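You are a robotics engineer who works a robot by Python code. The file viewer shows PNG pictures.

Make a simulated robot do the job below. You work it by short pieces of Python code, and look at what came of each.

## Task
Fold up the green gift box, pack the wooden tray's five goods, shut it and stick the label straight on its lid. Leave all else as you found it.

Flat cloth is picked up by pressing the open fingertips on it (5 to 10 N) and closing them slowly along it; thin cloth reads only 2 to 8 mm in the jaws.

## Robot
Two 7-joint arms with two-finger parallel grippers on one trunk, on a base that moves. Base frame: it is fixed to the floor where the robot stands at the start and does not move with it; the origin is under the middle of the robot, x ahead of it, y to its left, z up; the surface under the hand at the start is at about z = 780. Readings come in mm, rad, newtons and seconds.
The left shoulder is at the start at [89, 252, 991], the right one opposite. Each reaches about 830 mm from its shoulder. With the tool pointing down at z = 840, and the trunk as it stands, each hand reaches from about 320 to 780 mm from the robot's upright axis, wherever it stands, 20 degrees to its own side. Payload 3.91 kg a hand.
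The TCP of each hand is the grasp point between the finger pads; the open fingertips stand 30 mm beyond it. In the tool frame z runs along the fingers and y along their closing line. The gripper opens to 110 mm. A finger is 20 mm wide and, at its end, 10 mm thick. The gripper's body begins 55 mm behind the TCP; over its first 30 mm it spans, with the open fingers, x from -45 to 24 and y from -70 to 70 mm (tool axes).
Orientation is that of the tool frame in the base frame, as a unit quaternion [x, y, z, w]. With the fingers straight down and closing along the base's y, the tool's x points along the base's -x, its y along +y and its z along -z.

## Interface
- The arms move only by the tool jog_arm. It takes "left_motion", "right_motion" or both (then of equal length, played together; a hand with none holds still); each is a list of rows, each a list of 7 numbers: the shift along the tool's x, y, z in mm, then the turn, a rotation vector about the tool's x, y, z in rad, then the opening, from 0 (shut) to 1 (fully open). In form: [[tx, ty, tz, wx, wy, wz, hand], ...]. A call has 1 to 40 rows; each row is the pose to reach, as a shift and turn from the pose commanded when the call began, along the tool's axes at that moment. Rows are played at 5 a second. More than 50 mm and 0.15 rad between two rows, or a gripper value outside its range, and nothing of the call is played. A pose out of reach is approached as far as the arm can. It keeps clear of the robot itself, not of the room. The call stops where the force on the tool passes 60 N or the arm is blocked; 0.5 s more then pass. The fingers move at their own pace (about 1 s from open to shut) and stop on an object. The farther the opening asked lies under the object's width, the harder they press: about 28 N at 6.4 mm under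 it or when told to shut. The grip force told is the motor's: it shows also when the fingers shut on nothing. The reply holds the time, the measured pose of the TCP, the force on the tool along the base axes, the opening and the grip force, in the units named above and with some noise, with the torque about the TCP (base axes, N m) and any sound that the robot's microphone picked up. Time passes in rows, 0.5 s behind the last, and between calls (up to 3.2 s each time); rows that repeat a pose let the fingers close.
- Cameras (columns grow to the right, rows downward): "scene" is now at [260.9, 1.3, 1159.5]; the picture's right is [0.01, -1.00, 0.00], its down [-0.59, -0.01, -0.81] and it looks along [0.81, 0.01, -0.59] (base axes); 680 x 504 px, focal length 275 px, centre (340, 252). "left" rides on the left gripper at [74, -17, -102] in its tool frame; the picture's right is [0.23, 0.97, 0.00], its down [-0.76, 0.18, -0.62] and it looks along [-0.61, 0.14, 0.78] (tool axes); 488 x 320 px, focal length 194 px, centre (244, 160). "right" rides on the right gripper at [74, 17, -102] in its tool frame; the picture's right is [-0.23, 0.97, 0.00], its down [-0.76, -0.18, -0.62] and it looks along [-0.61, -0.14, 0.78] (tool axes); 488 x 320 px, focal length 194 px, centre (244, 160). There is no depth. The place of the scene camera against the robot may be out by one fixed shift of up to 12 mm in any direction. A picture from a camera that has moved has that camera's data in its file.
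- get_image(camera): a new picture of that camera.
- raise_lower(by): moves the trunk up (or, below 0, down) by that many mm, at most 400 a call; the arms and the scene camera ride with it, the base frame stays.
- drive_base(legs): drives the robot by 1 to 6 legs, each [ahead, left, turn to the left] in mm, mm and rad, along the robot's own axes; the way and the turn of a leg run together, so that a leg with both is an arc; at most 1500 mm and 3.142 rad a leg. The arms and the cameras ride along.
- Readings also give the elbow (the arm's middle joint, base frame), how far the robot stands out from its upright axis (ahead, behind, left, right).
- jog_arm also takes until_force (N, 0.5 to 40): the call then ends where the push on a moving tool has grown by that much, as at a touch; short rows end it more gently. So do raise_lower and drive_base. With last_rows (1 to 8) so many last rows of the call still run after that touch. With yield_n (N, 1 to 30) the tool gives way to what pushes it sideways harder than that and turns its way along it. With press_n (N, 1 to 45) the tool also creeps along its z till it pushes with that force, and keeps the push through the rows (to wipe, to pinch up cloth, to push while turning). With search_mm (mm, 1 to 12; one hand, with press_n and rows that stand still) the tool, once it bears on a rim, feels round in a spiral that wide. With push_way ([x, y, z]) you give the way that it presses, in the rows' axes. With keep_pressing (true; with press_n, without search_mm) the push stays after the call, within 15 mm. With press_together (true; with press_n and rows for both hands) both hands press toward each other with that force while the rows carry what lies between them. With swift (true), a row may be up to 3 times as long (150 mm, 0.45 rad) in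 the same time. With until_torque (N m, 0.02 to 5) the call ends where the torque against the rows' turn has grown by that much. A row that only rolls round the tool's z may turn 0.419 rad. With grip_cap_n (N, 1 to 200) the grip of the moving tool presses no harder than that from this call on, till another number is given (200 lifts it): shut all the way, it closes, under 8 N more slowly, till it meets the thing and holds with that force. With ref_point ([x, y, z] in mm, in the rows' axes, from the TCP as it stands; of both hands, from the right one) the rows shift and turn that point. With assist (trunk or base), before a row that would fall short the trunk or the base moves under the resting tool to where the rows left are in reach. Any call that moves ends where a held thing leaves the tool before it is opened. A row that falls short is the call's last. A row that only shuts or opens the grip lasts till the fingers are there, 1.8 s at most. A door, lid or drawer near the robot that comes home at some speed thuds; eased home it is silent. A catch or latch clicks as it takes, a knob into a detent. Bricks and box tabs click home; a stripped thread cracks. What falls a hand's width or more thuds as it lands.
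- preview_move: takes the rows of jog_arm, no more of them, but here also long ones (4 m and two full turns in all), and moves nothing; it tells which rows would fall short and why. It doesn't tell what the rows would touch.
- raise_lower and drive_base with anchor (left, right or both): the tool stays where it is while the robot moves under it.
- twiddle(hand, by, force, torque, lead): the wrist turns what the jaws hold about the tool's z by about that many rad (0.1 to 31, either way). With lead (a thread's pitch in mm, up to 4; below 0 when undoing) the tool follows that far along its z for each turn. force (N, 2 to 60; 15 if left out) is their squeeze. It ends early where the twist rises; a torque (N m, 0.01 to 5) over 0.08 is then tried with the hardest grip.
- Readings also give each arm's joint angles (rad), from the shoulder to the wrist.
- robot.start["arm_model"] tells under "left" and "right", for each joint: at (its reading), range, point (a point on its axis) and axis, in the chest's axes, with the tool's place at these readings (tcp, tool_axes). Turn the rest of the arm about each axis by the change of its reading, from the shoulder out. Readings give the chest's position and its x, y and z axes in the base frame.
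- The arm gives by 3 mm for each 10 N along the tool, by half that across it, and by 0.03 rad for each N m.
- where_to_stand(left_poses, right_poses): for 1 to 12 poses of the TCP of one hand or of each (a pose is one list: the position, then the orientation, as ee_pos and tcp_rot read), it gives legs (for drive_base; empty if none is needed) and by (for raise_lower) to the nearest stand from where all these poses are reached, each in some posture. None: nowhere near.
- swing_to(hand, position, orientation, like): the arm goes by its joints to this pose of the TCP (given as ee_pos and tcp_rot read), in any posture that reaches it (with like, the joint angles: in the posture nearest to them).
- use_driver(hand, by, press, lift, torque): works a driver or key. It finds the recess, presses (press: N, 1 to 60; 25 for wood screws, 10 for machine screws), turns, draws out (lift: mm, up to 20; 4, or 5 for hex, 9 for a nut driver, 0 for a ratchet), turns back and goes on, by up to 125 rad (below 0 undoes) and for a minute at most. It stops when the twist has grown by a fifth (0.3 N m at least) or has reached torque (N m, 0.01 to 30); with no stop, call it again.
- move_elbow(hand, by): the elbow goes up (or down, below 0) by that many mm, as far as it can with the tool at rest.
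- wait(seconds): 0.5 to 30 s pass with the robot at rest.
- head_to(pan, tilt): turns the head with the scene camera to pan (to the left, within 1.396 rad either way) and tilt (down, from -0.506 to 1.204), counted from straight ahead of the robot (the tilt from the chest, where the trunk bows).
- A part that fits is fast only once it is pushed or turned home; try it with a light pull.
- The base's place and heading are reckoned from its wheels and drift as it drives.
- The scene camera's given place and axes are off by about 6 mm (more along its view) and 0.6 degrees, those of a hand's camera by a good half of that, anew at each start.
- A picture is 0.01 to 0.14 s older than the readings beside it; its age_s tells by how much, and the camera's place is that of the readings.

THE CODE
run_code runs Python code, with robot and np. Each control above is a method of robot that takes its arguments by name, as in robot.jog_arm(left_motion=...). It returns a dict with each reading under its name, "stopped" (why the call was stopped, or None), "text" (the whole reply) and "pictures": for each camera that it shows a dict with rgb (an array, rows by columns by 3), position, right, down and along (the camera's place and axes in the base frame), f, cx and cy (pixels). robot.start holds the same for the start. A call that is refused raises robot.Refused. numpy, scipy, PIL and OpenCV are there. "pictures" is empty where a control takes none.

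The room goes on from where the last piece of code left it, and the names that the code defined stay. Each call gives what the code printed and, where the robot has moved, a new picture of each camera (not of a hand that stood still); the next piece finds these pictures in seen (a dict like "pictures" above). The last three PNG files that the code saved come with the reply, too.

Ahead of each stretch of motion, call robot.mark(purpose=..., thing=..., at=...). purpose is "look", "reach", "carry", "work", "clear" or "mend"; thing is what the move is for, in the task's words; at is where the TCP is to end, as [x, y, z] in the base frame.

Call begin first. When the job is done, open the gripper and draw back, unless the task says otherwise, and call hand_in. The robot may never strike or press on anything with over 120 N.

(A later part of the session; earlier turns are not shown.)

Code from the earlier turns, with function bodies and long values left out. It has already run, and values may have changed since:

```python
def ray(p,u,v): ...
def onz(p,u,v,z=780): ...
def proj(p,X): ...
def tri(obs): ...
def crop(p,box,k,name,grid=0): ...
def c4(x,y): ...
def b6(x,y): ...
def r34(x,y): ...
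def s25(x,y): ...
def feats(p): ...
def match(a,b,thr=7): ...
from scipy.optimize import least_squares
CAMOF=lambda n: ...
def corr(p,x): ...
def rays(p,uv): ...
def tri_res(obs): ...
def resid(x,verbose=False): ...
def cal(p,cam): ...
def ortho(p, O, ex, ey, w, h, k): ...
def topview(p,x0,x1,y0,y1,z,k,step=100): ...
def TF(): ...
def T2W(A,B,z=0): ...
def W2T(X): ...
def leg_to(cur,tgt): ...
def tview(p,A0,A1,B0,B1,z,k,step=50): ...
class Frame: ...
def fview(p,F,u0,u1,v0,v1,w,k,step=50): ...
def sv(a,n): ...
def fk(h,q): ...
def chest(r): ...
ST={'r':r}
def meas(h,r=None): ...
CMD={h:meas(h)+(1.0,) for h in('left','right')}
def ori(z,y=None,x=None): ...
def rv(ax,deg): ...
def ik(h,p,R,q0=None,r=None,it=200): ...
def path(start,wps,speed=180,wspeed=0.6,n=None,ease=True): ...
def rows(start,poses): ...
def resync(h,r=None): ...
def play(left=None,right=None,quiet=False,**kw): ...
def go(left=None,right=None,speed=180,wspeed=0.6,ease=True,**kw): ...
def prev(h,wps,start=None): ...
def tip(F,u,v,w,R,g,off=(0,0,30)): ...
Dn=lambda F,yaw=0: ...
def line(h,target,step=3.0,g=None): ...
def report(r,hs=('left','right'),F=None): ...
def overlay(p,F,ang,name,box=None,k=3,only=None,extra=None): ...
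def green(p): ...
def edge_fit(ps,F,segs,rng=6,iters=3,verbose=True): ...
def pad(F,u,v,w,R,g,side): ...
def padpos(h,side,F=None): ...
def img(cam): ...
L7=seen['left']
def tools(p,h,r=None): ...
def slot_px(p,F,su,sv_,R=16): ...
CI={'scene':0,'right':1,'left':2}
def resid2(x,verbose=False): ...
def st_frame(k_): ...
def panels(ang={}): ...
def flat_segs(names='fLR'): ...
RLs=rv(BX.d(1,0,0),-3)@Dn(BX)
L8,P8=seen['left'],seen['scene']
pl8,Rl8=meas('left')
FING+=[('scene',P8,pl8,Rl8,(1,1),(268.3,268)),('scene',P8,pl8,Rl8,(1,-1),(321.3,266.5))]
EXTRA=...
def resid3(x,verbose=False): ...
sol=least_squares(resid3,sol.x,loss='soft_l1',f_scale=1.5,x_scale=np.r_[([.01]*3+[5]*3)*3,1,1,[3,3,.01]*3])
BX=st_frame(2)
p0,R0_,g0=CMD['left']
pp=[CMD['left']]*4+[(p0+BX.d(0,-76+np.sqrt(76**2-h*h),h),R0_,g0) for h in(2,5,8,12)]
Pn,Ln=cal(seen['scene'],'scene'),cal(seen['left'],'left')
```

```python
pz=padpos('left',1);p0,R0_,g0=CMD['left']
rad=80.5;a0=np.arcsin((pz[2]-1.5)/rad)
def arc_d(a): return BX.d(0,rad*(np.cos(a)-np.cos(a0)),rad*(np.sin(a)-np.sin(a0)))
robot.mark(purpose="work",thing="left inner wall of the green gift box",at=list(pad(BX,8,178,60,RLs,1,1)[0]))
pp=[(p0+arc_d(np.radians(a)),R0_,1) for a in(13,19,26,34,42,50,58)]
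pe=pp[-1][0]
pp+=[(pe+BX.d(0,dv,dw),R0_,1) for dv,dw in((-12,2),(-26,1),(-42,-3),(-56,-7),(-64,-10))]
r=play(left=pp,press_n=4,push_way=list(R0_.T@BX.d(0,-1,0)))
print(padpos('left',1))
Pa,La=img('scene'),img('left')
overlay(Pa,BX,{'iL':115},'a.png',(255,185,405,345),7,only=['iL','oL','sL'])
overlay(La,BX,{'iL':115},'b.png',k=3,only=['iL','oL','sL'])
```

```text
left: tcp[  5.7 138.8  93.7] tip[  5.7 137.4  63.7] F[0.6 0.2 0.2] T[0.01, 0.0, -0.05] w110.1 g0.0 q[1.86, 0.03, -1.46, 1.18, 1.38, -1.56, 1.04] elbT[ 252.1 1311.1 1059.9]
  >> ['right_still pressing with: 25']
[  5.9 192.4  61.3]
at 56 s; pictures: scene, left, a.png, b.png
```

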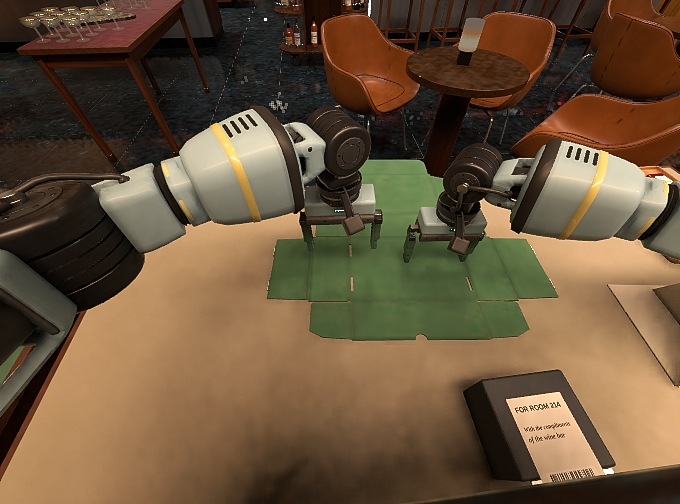

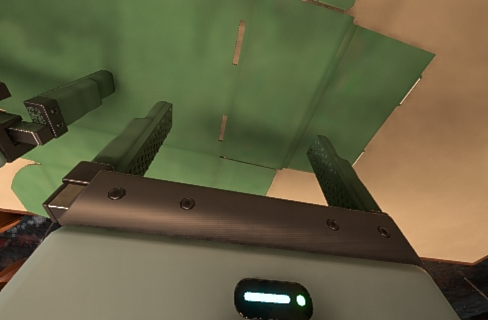

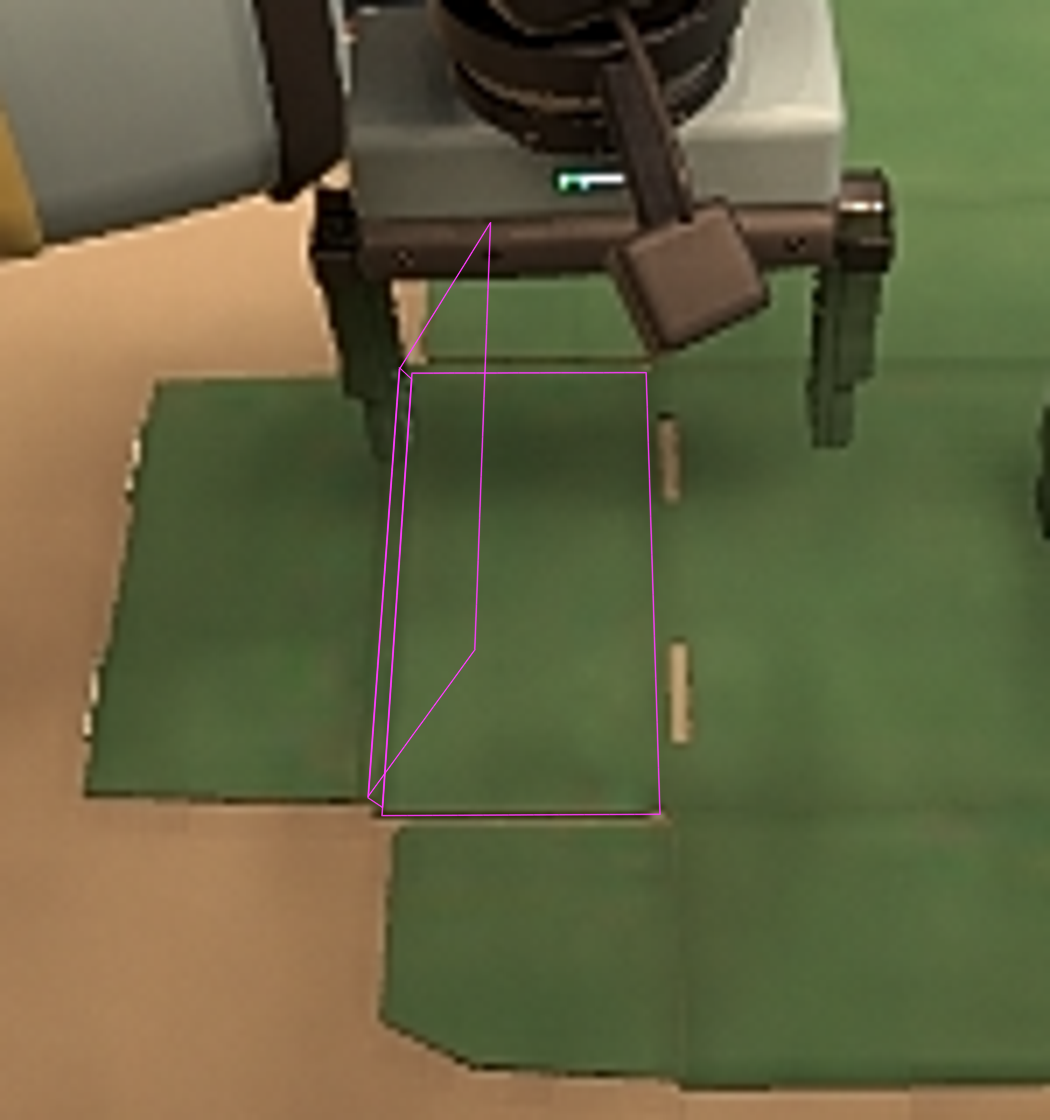

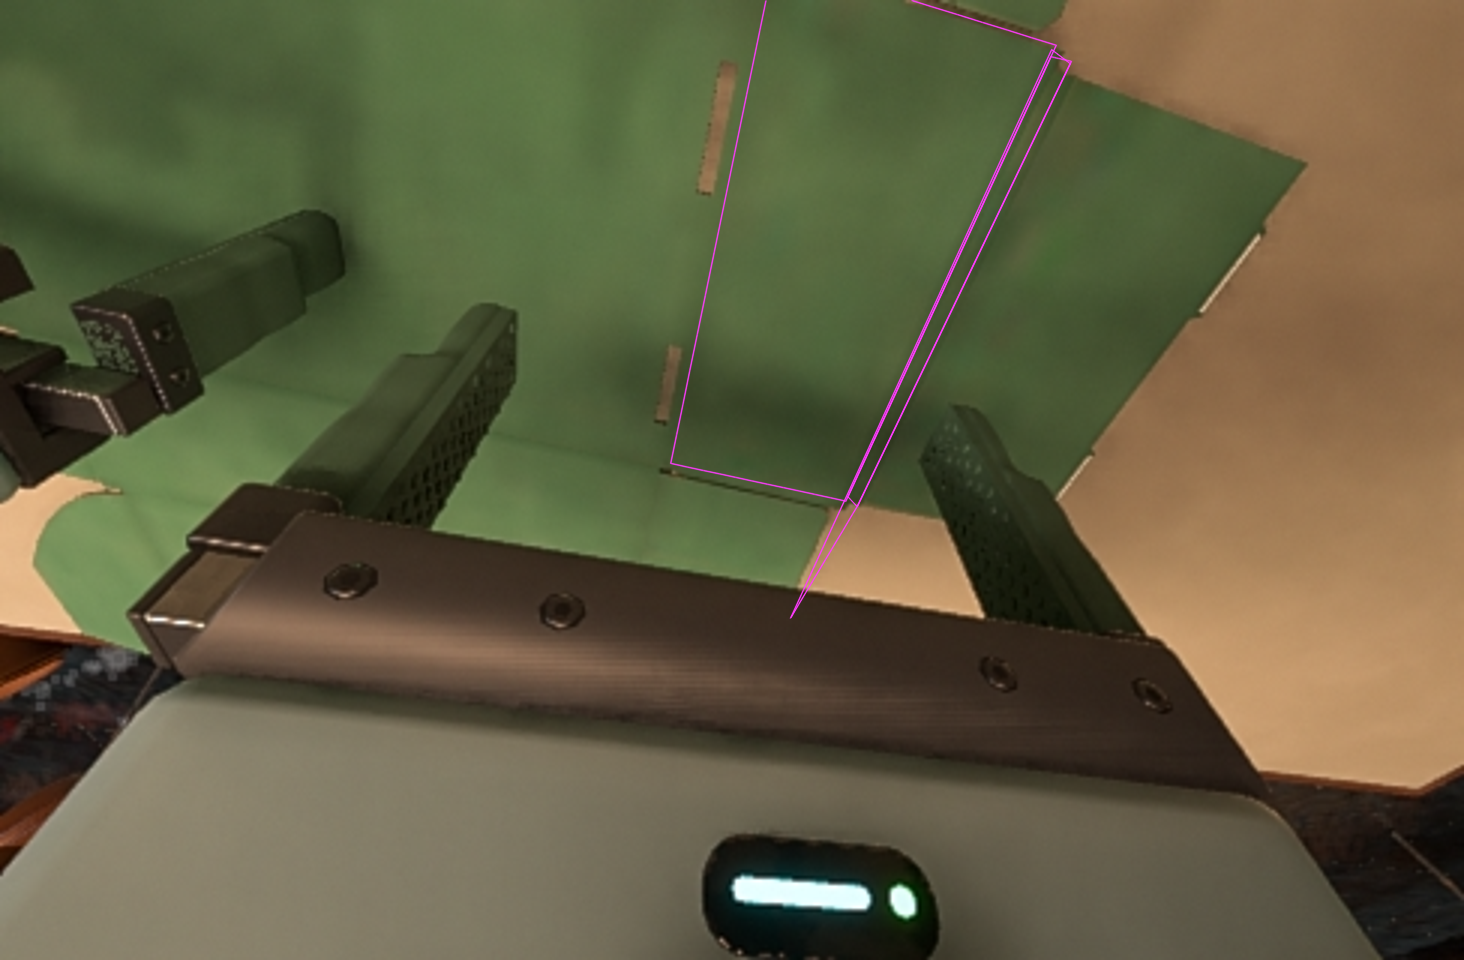

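```python
F=edge_fit([Pa],BX,flat_segs())
t=pad(BX,8,289,5,RLs,1,1)
robot.mark(purpose="mend",thing="left inner wall of the green gift box",at=list(t[0]))
r=go(left=[pad(BX,8,280,35,RLs,1,1),t],speed=150,quiet=True)
r=play(left=line('left',pad(BX,8,289,-4,RLs,1,1),1.5),until_force=2.5,quiet=True)
print(padpos('left',1))
p0,R0_,g0=CMD['left'];pz=padpos('left',1)
r=play(left=line('left',(p0+BX.d(0,282.4-pz[1],-0.5),R0_,1),2.5)+[(p0+BX.d(0,282.4-pz[1],-0.5),R0_,1)])
print(padpos('left',1))
```

```text
fit 84 rms 0.93 T [393.  897.7 780. ] yaw -4.42
  !! off left 2.7 0.005
[  7.8 290.    1.8]
 left: tcp[  7.3 230.6  32.9] tip[  7.2 229.1   2.9] F[-0.2  2.7  1.5] T[0.25, -0.08, 0.0] w110.1 g0.0 q[1.76, 0.26, -1.48, 1.31, 1.32, -1.47, 0.95] elbT[ 239.7 1384.9 1031.7]
  >> ['right_still pressing with: 25']
[  7.4 284.1   0.2]
at 60 s; pictures: scene, left
```

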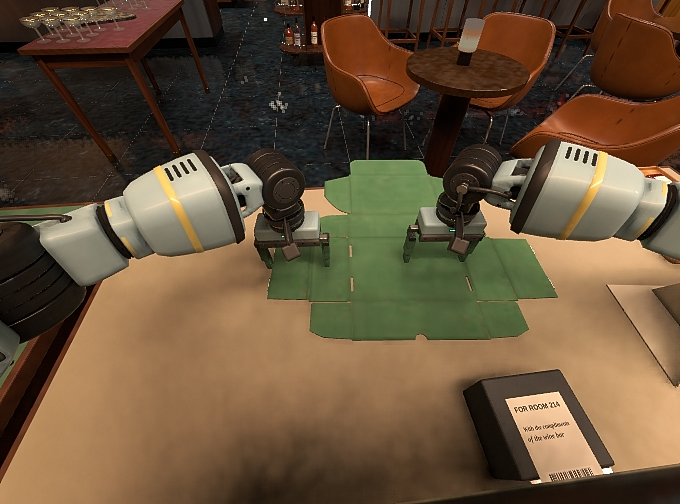

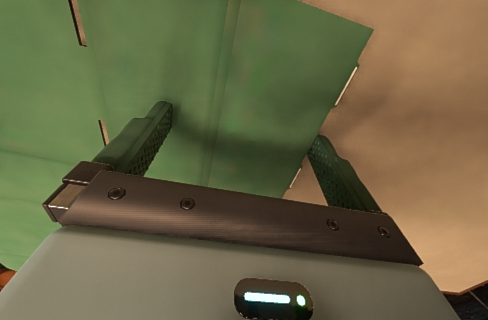

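```python
p0,R0_,g0=CMD['left']
ARC=dict(p0=p0.copy(),R=R0_.copy(),rad=76.5)
def arcL(a,pre):
    a=np.radians(a);rad=ARC['rad']-pre
    return (ARC['p0']+BX.d(0,rad*np.cos(a)-ARC['rad'],rad*np.sin(a)),ARC['R'],1)
robot.mark(purpose="work",thing="left inner wall of the green gift box",at=list(arcL(110,2)[0]))
r=play(left=[arcL(0,1.5),arcL(0,1.5)]+[arcL(a,1.8) for a in(3,8,14,21,28,35)])
print(padpos('left',1))
```

```text
left: tcp[  7.4 219.1  76.1] tip[  7.2 218.   46.1] F[-0.1  8.7  3.7] T[0.48, 0.01, 0.03] w110.1 g0.5 q[1.82, 0.23, -1.44, 1.33, 1.35, -1.55, 0.99] elbT[ 243.4 1380.8 1049.3]
  >> ['right_still pressing with: 25']
[  7.1 273.   44. ]
at 62 s; pictures: scene, left
```

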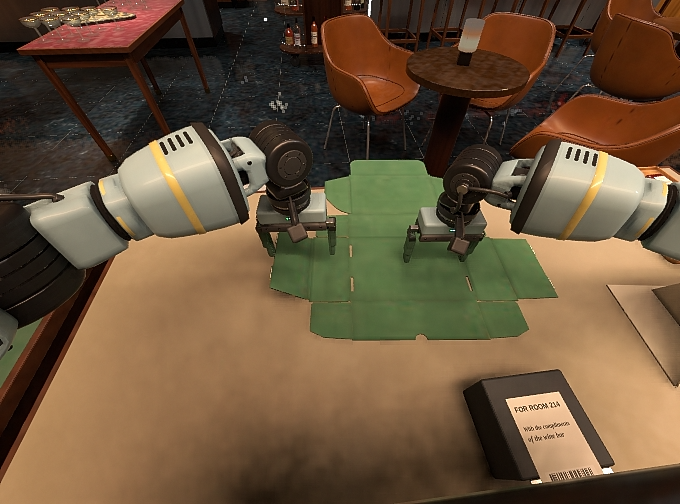

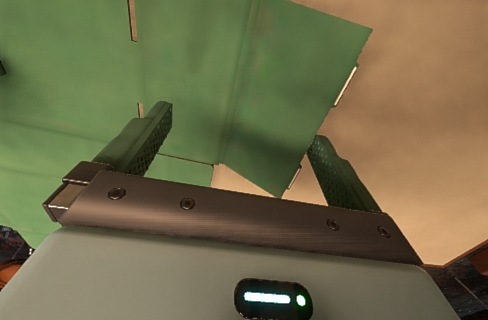

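```python
Pn,Ln=cal(seen['scene'],'scene'),cal(seen['left'],'left')
crop(Ln,(270,100,370,200),10,'a.png')
overlay(Pn,BX,{'iL':33},'b.png',(255,215,365,315),10,only=['iL','oL','sL'])
```

```text
at 62 s; pictures: a.png, b.png
```

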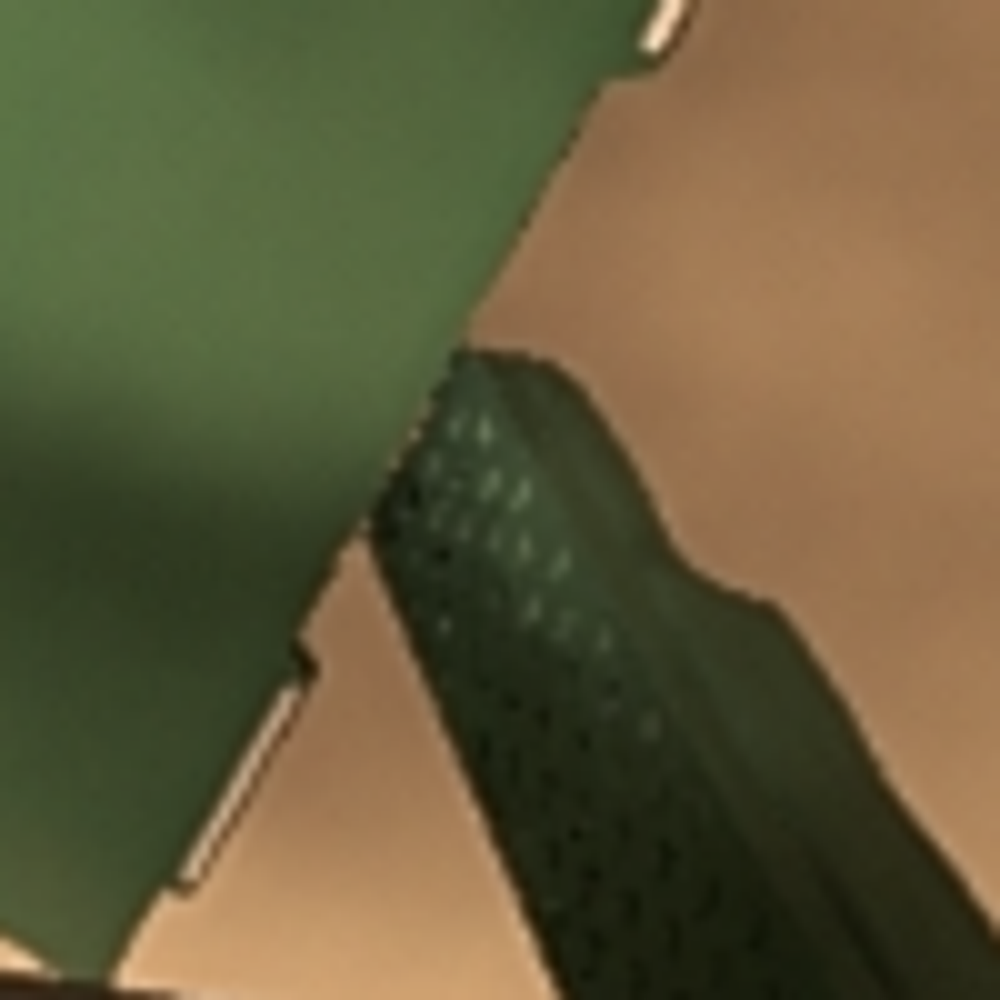

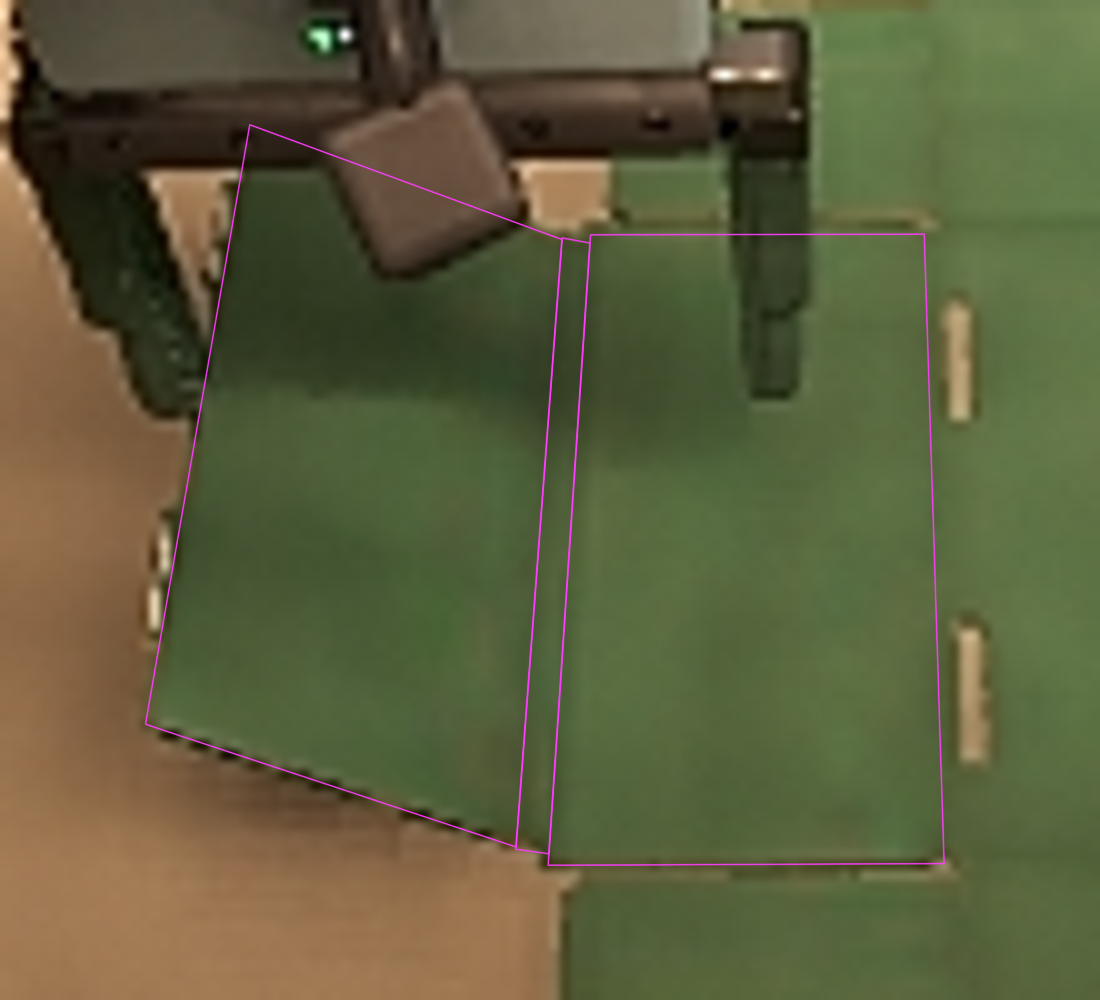

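```python
r=play(left=[arcL(a,1.6) for a in(42,50,58,66,74,82)])
print(padpos('left',1))
Pn,Ln=img('scene'),img('left')
crop(Ln,(270,100,370,200),10,'a.png')
overlay(Pn,BX,{'iL':80},'b.png',(255,205,365,315),10,only=['iL','oL','sL'])
```

```text
!! off left 3.6 0.006
 left: tcp[  7.1 160.4 106.2] tip[  7.  158.8  76.2] F[-0.1  1.   0.2] T[-0.01, 0.01, -0.02] w110.1 g0.1 q[1.87, 0.1, -1.43, 1.24, 1.39, -1.58, 1.03] elbT[ 251.8 1331.6 1066.3]
  >> ['right_still pressing with: 25']
[  7.3 213.8  73.3]
at 63 s; pictures: scene, left, a.png, b.png
```

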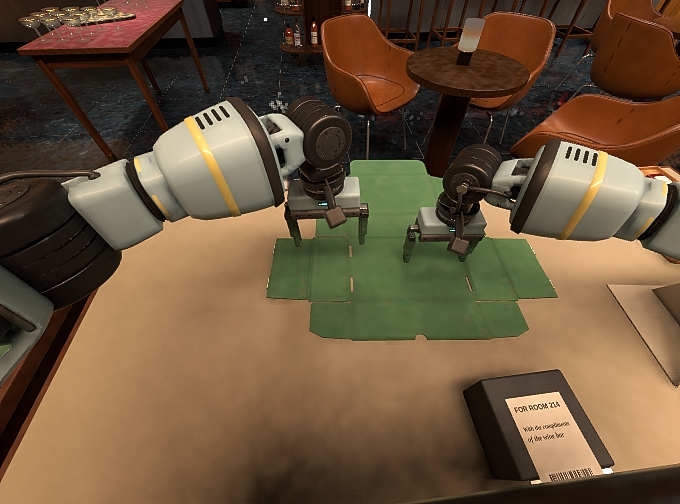

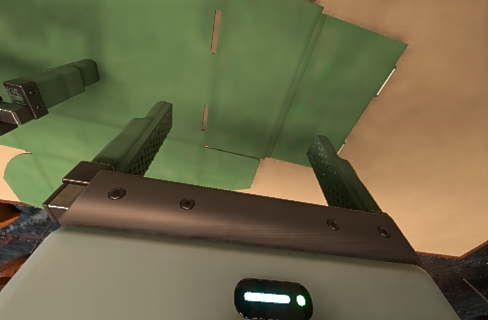

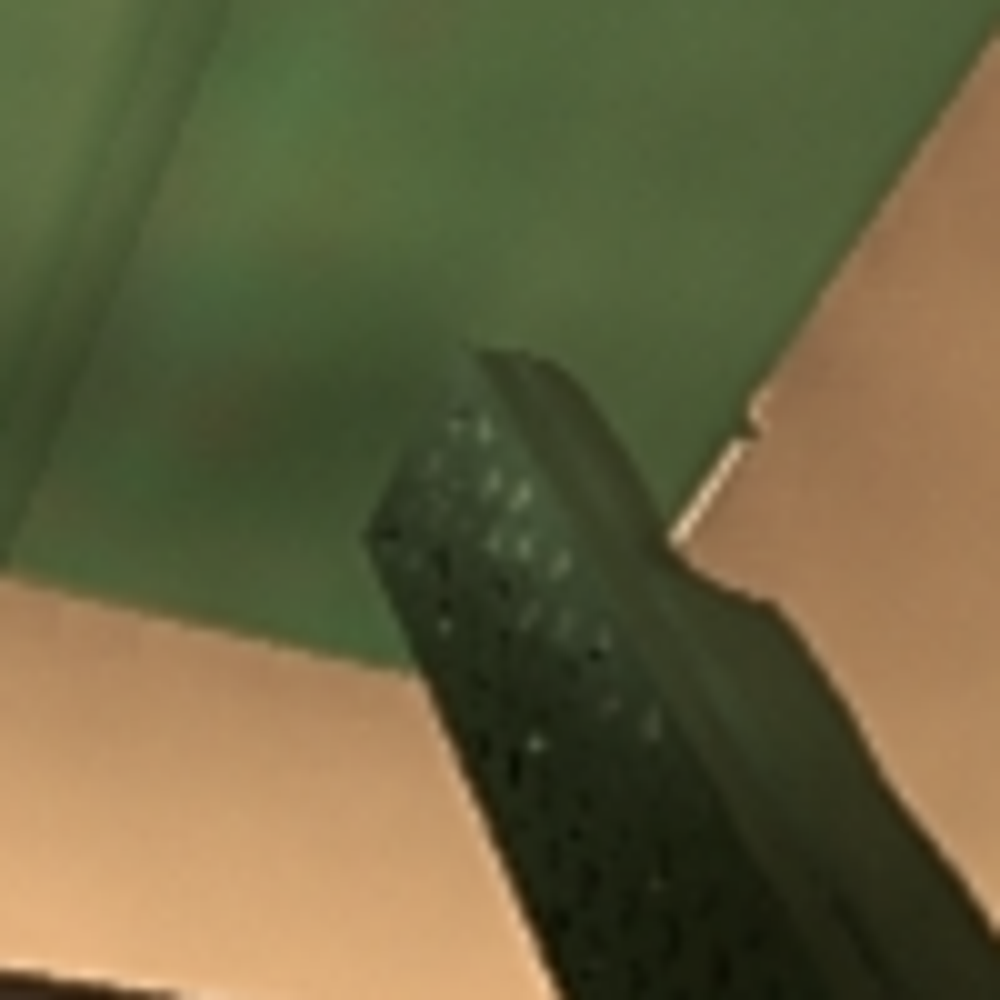

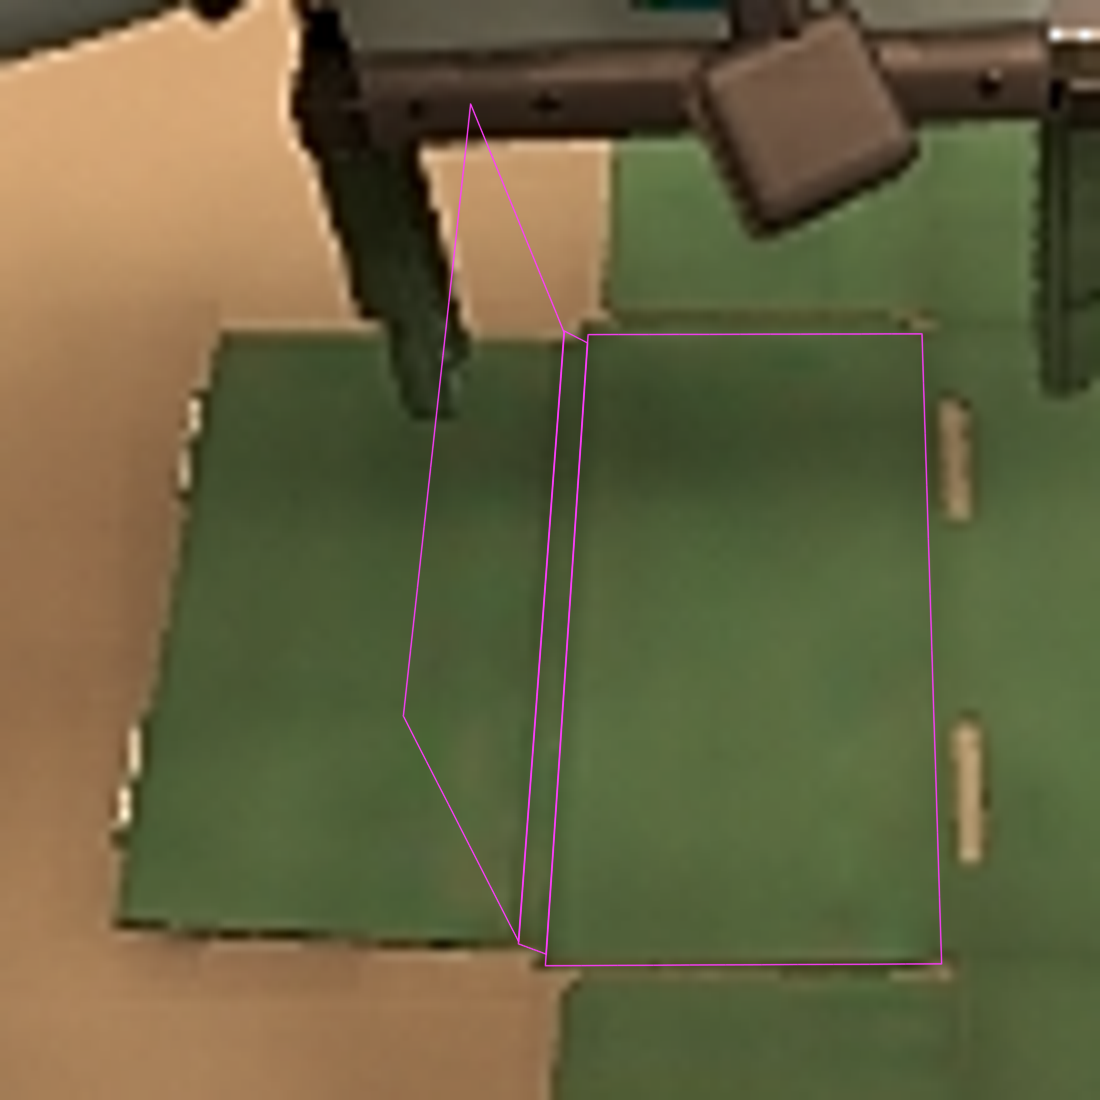

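```python
def corner(F,X,R,g,sx,sy):
    """pose with tip corner (sx*9.5, sy*g*55, 30) of the pad at X (box frame)"""
    return (F.p(*X)-R@np.array([sx*9.5,sy*g*55,30.]),R,g)
def cpos(h,sx,sy,F=None):
    p,R=meas(h);return (F or BX).inv(p+R@np.array([sx*9.5,sy*ST['r'][h+'_grip_width']/2,30]))
def RW_L(yaw,roll,ramp=2.5):
    return rv(BX.d(0,0,1),yaw)@rv(BX.d(0,1,0),-roll)@rv(BX.d(1,0,0),-ramp)@Dn(BX)
for yaw,roll in((-6,0),(-6,25),(4,25)):
    t=corner(BX,(12,289,0),RW_L(yaw,roll),1,-1,1);print([BX.inv(t[0]+t[1]@[sx*9.5,55,30]) for sx in(-1,1)])
t=corner(BX,(12,289,6),RW_L(-6,0),1,-1,1)
robot.mark(purpose="mend",thing="left inner wall of the green gift box",at=list(t[0]))
r=go(left=[corner(BX,(12,285,40),RW_L(-4,0),1,-1,1),t],speed=150,quiet=True)
r=play(left=line('left',corner(BX,(12,289,-4),RW_L(-6,0),1,-1,1),2),until_force=2.5,quiet=True)
pz=cpos('left',-1,1);print(pz)
p0,R0_,g0=CMD['left']
t=(p0+BX.d(0,280.5-pz[1],-1.0),R0_,1)
r=play(left=line('left',t,3)+[t,t])
print(cpos('left',-1,1))
```

```text
[array([ 12., 289.,   0.]), array([ -6.9, 291. ,   0. ])]
[array([ 12., 289.,   0.]), array([ -5.1, 290.8,  -8. ])]
[array([ 12., 289.,   0.]), array([ -5.2, 287.8,  -8. ])]
  !! off left 3.1 0.006
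[ 11.  289.9  -0.1]
 left: tcp[ -4.5 231.7  32.9] tip[ -4.4 230.8   2.9] F[-0.7  5.6  0.6] T[0.22, 0.05, 0.08] w110.1 g0.3 q[1.75, 0.27, -1.49, 1.37, 1.3, -1.48, 0.9] elbT[ 239.2 1387.2 1028.8]
  >> ['left_mean force: [1.56, 6.56, 1.11]', 'right_mean force: [-0.91, -3.17, 24.43]', 'right_still pressing with: 25']
[ 10.7 284.6   1.3]
at 68 s; pictures: scene, left
```

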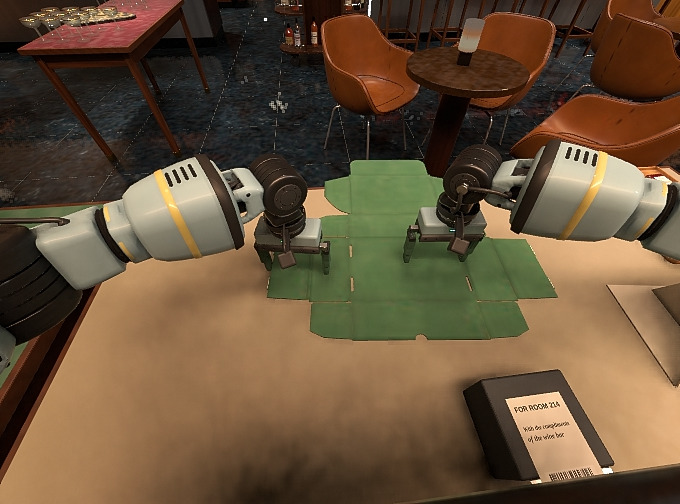

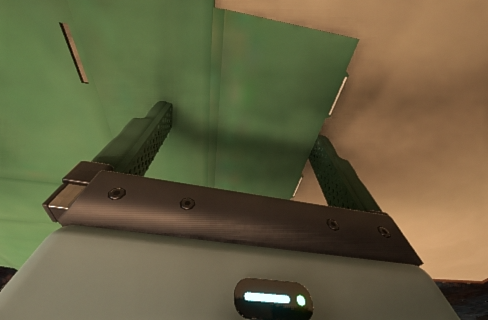

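```python
p0,R0_,g0=CMD['left']
c0=BX.inv(p0+R0_@np.array([-9.5,55,30]))
def walkL(a,pre,yaw,roll,ramp=2.5):
    a=np.radians(a);rad=76.5-pre
    return corner(BX,c0+[0,rad*np.cos(a)-76.5,rad*np.sin(a)+0.5],RW_L(yaw,roll,ramp),1,-1,1)
robot.mark(purpose="work",thing="left inner wall of the green gift box",at=list(walkL(110,2,0,25)[0]))
r=play(left=[walkL(2,.5,-6,0),walkL(6,.5,-6,1),walkL(10,.5,-6,7),walkL(13,.5,-6,14),walkL(15,.5,-5,21),walkL(17,.5,-1,26),walkL(19,.3,2,26),walkL(21,0,3,26)])
print(cpos('left',-1,1),cpos('left',1,1))
Pn,Ln=img('scene'),img('left')
crop(Ln,(270,100,370,200),10,'a.png')
```

```text
left: tcp[ -6.9 223.5  51.5] tip[  6.2 222.8  24.6] F[2.3 4.9 0.7] T[0.14, -0.05, -0.12] w110.1 g0.4 q[1.74, 0.38, -1.55, 1.75, 0.83, -1.39, 1.37] elbT[ 227.7 1426.4 1022.9]
  >> ['right_still pressing with: 25']
[ 13.  278.2  26.4] [ -4.1 277.3  18.1]
at 70 s; pictures: scene, left, a.png
```

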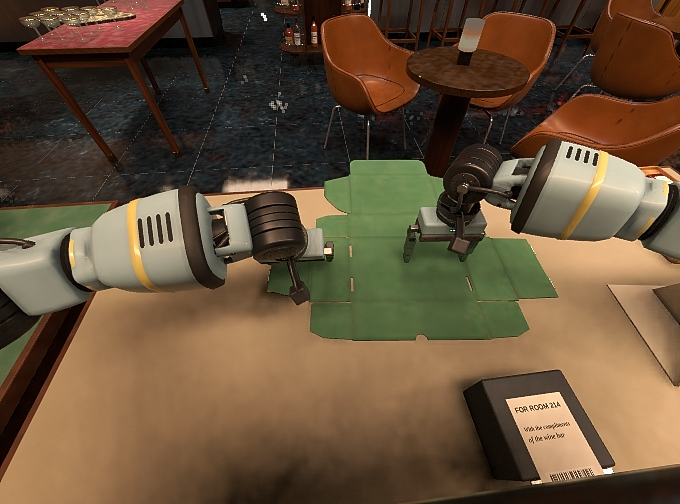

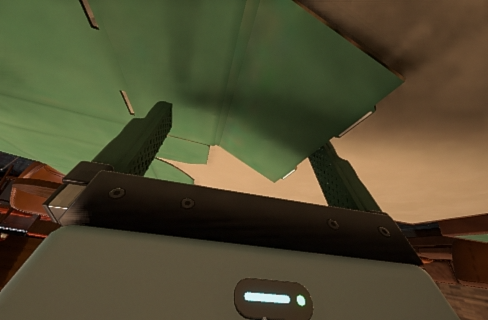

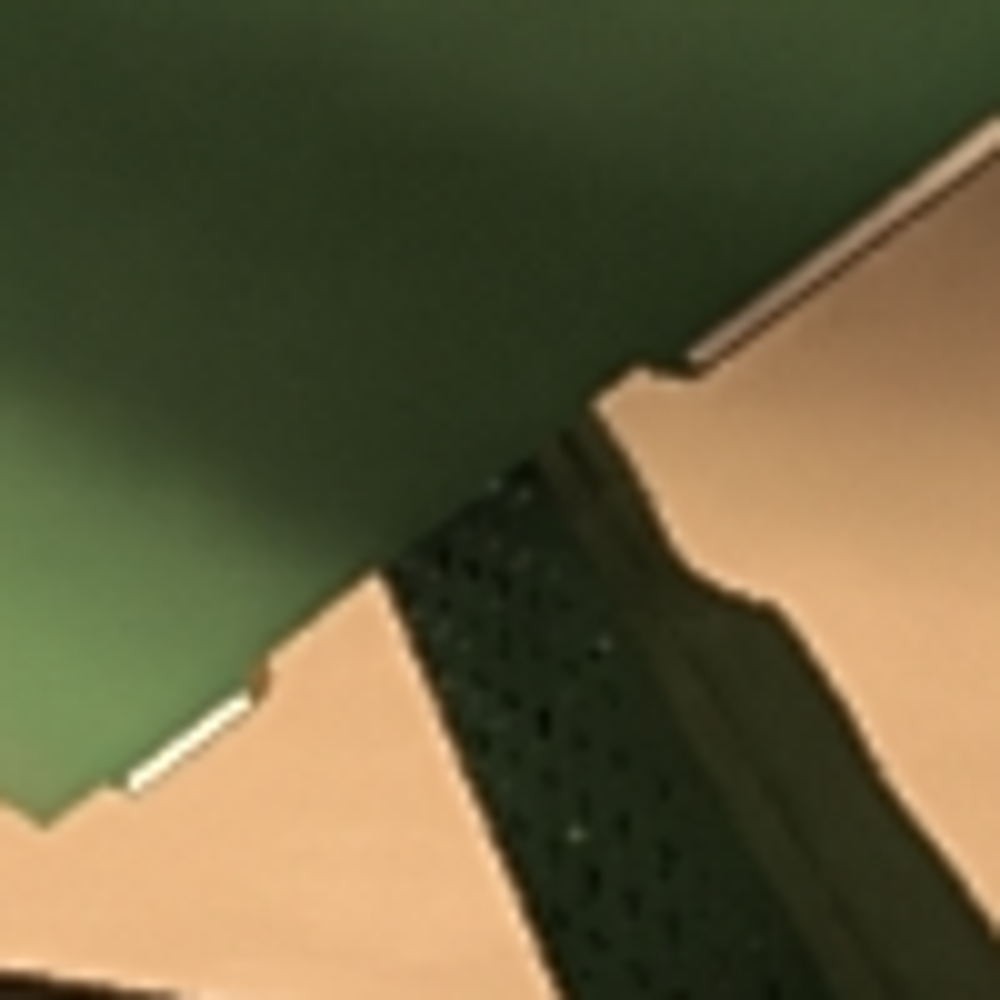

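```python
def padL(v,w,roll,ramp=2.5,u=5,g=1): return pad(BX,u,v,w,RW_L(0,roll,ramp),g,1)
r=go(left=[padL(268,32,22),padL(252,42,14),padL(228,46,6),padL(200,43,0),padL(170,36,0)],speed=70,wspeed=0.4,ease=False)
print(padpos('left',1))
Pn,Ln=img('scene'),img('left')
overlay(Pn,BX,{'iL':135},'a.png',(275,205,405,325),9,only=['iL','oL','sL'])
overlay(Ln,BX,{'iL':135},'b.png',k=3,only=['iL','oL','sL'])
```

```text
left: tcp[  5.9 116.8  69.7] tip[  5.8 115.6  39.7] F[-0.1  2.   1.4] T[0.12, -0.01, 0.01] w110.1 g0.1 q[1.8, -0.05, -1.44, 1.09, 1.31, -1.54, 1.03] elbT[ 248.6 1283.8 1046.9]
  >> ['right_still pressing with: 25']
[  5.5 170.6  37.5]
at 72 s; pictures: scene, left, a.png, b.png
```

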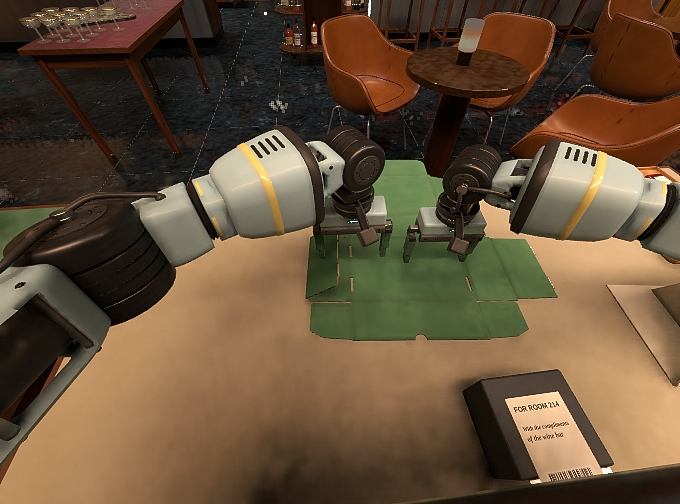

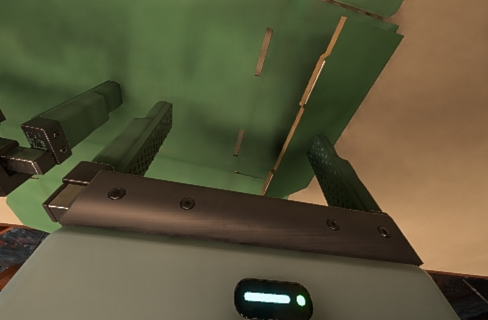

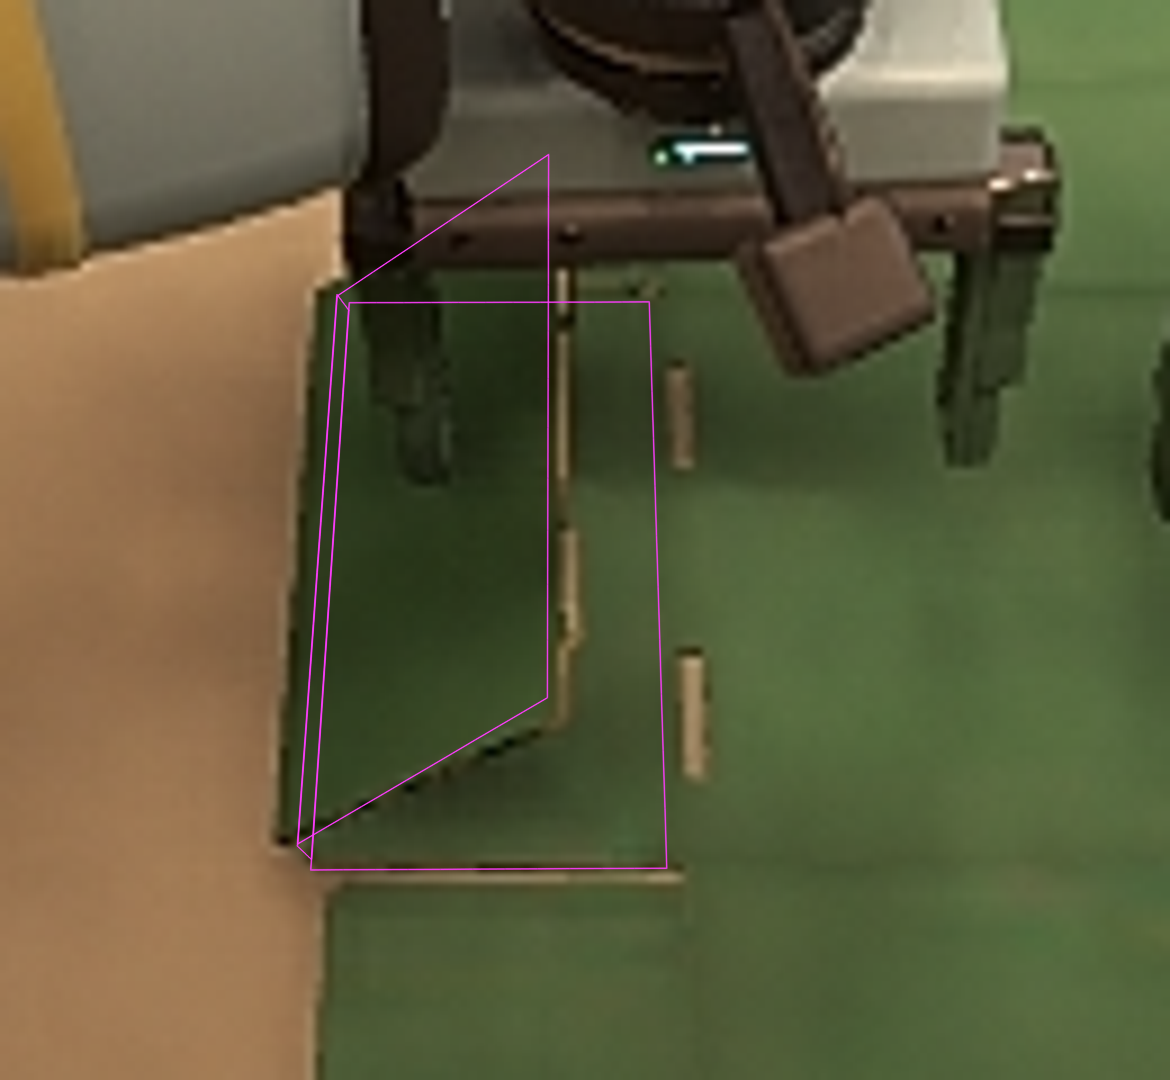

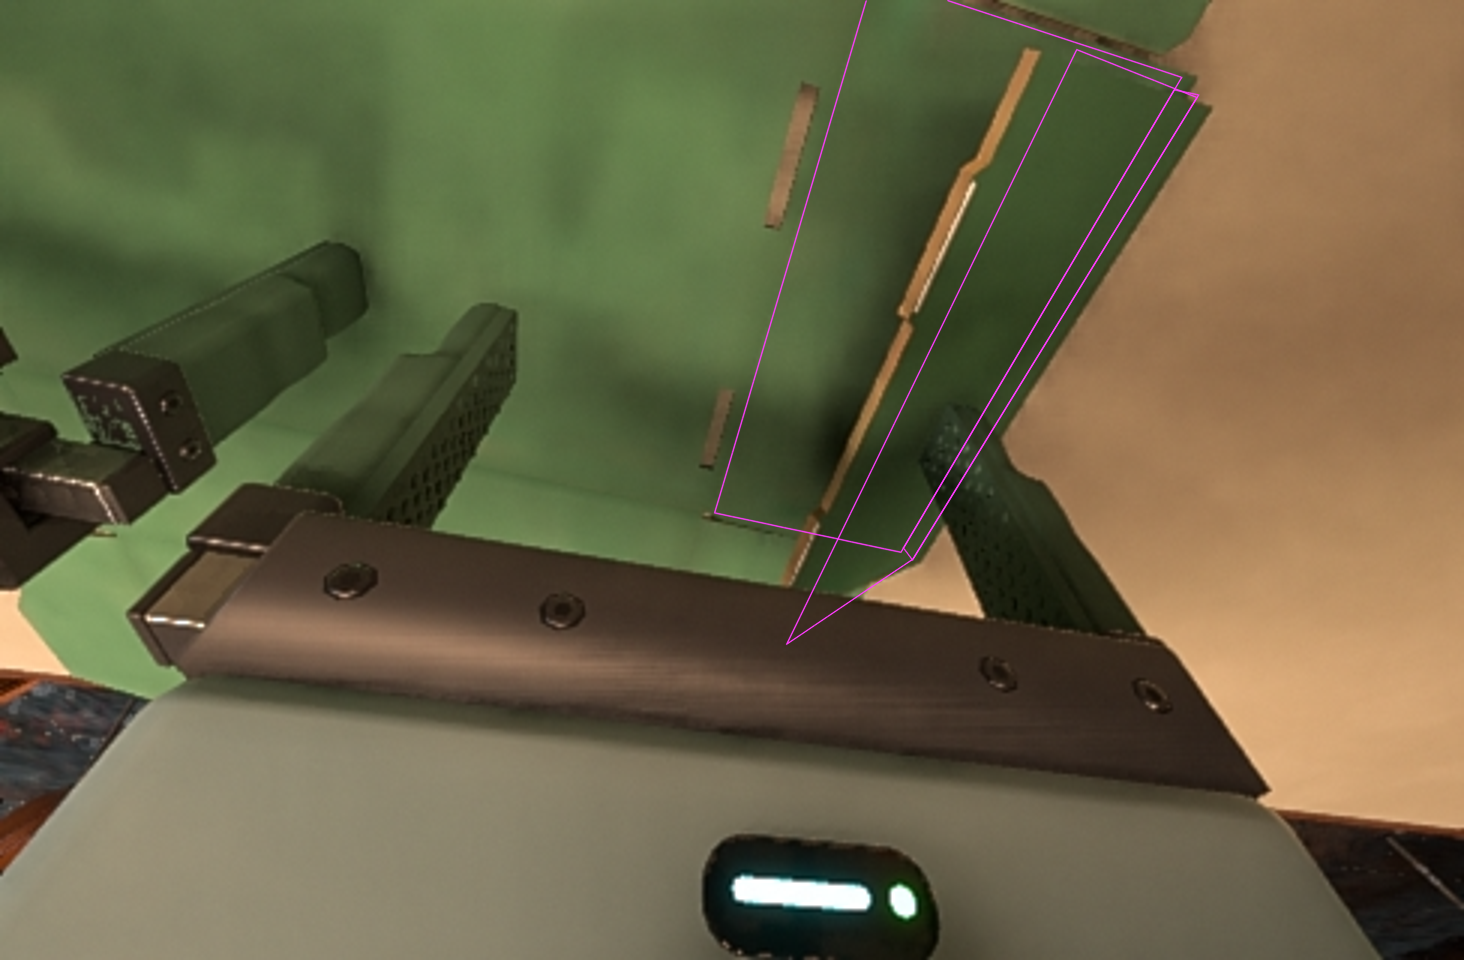

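```python
t=tip(BX,5,206,42,Dn(BX),1)
robot.mark(purpose="reach",thing="left inner wall of the green gift box",at=list(t[0]))
r=go(left=[t],speed=110)
Pn,Ln=img('scene'),img('left')
overlay(Pn,BX,{'iL':80},'a.png',(255,205,385,325),9,only=['iL','oL','sL'])
overlay(Ln,BX,{'iL':80},'b.png',k=3,only=['iL','oL','sL'])
```

```text
left: tcp[  5.9 206.8  70.8] tip[  5.7 206.5  40.8] F[-0.3  0.7  0. ] T[-0.02, -0.03, 0.03] w110.1 g0.0 q[1.81, 0.2, -1.44, 1.31, 1.32, -1.58, 1.01] elbT[ 244.5 1366.7 1046. ]
  >> ['right_still pressing with: 25']
at 73 s; pictures: scene, left, a.png, b.png
```

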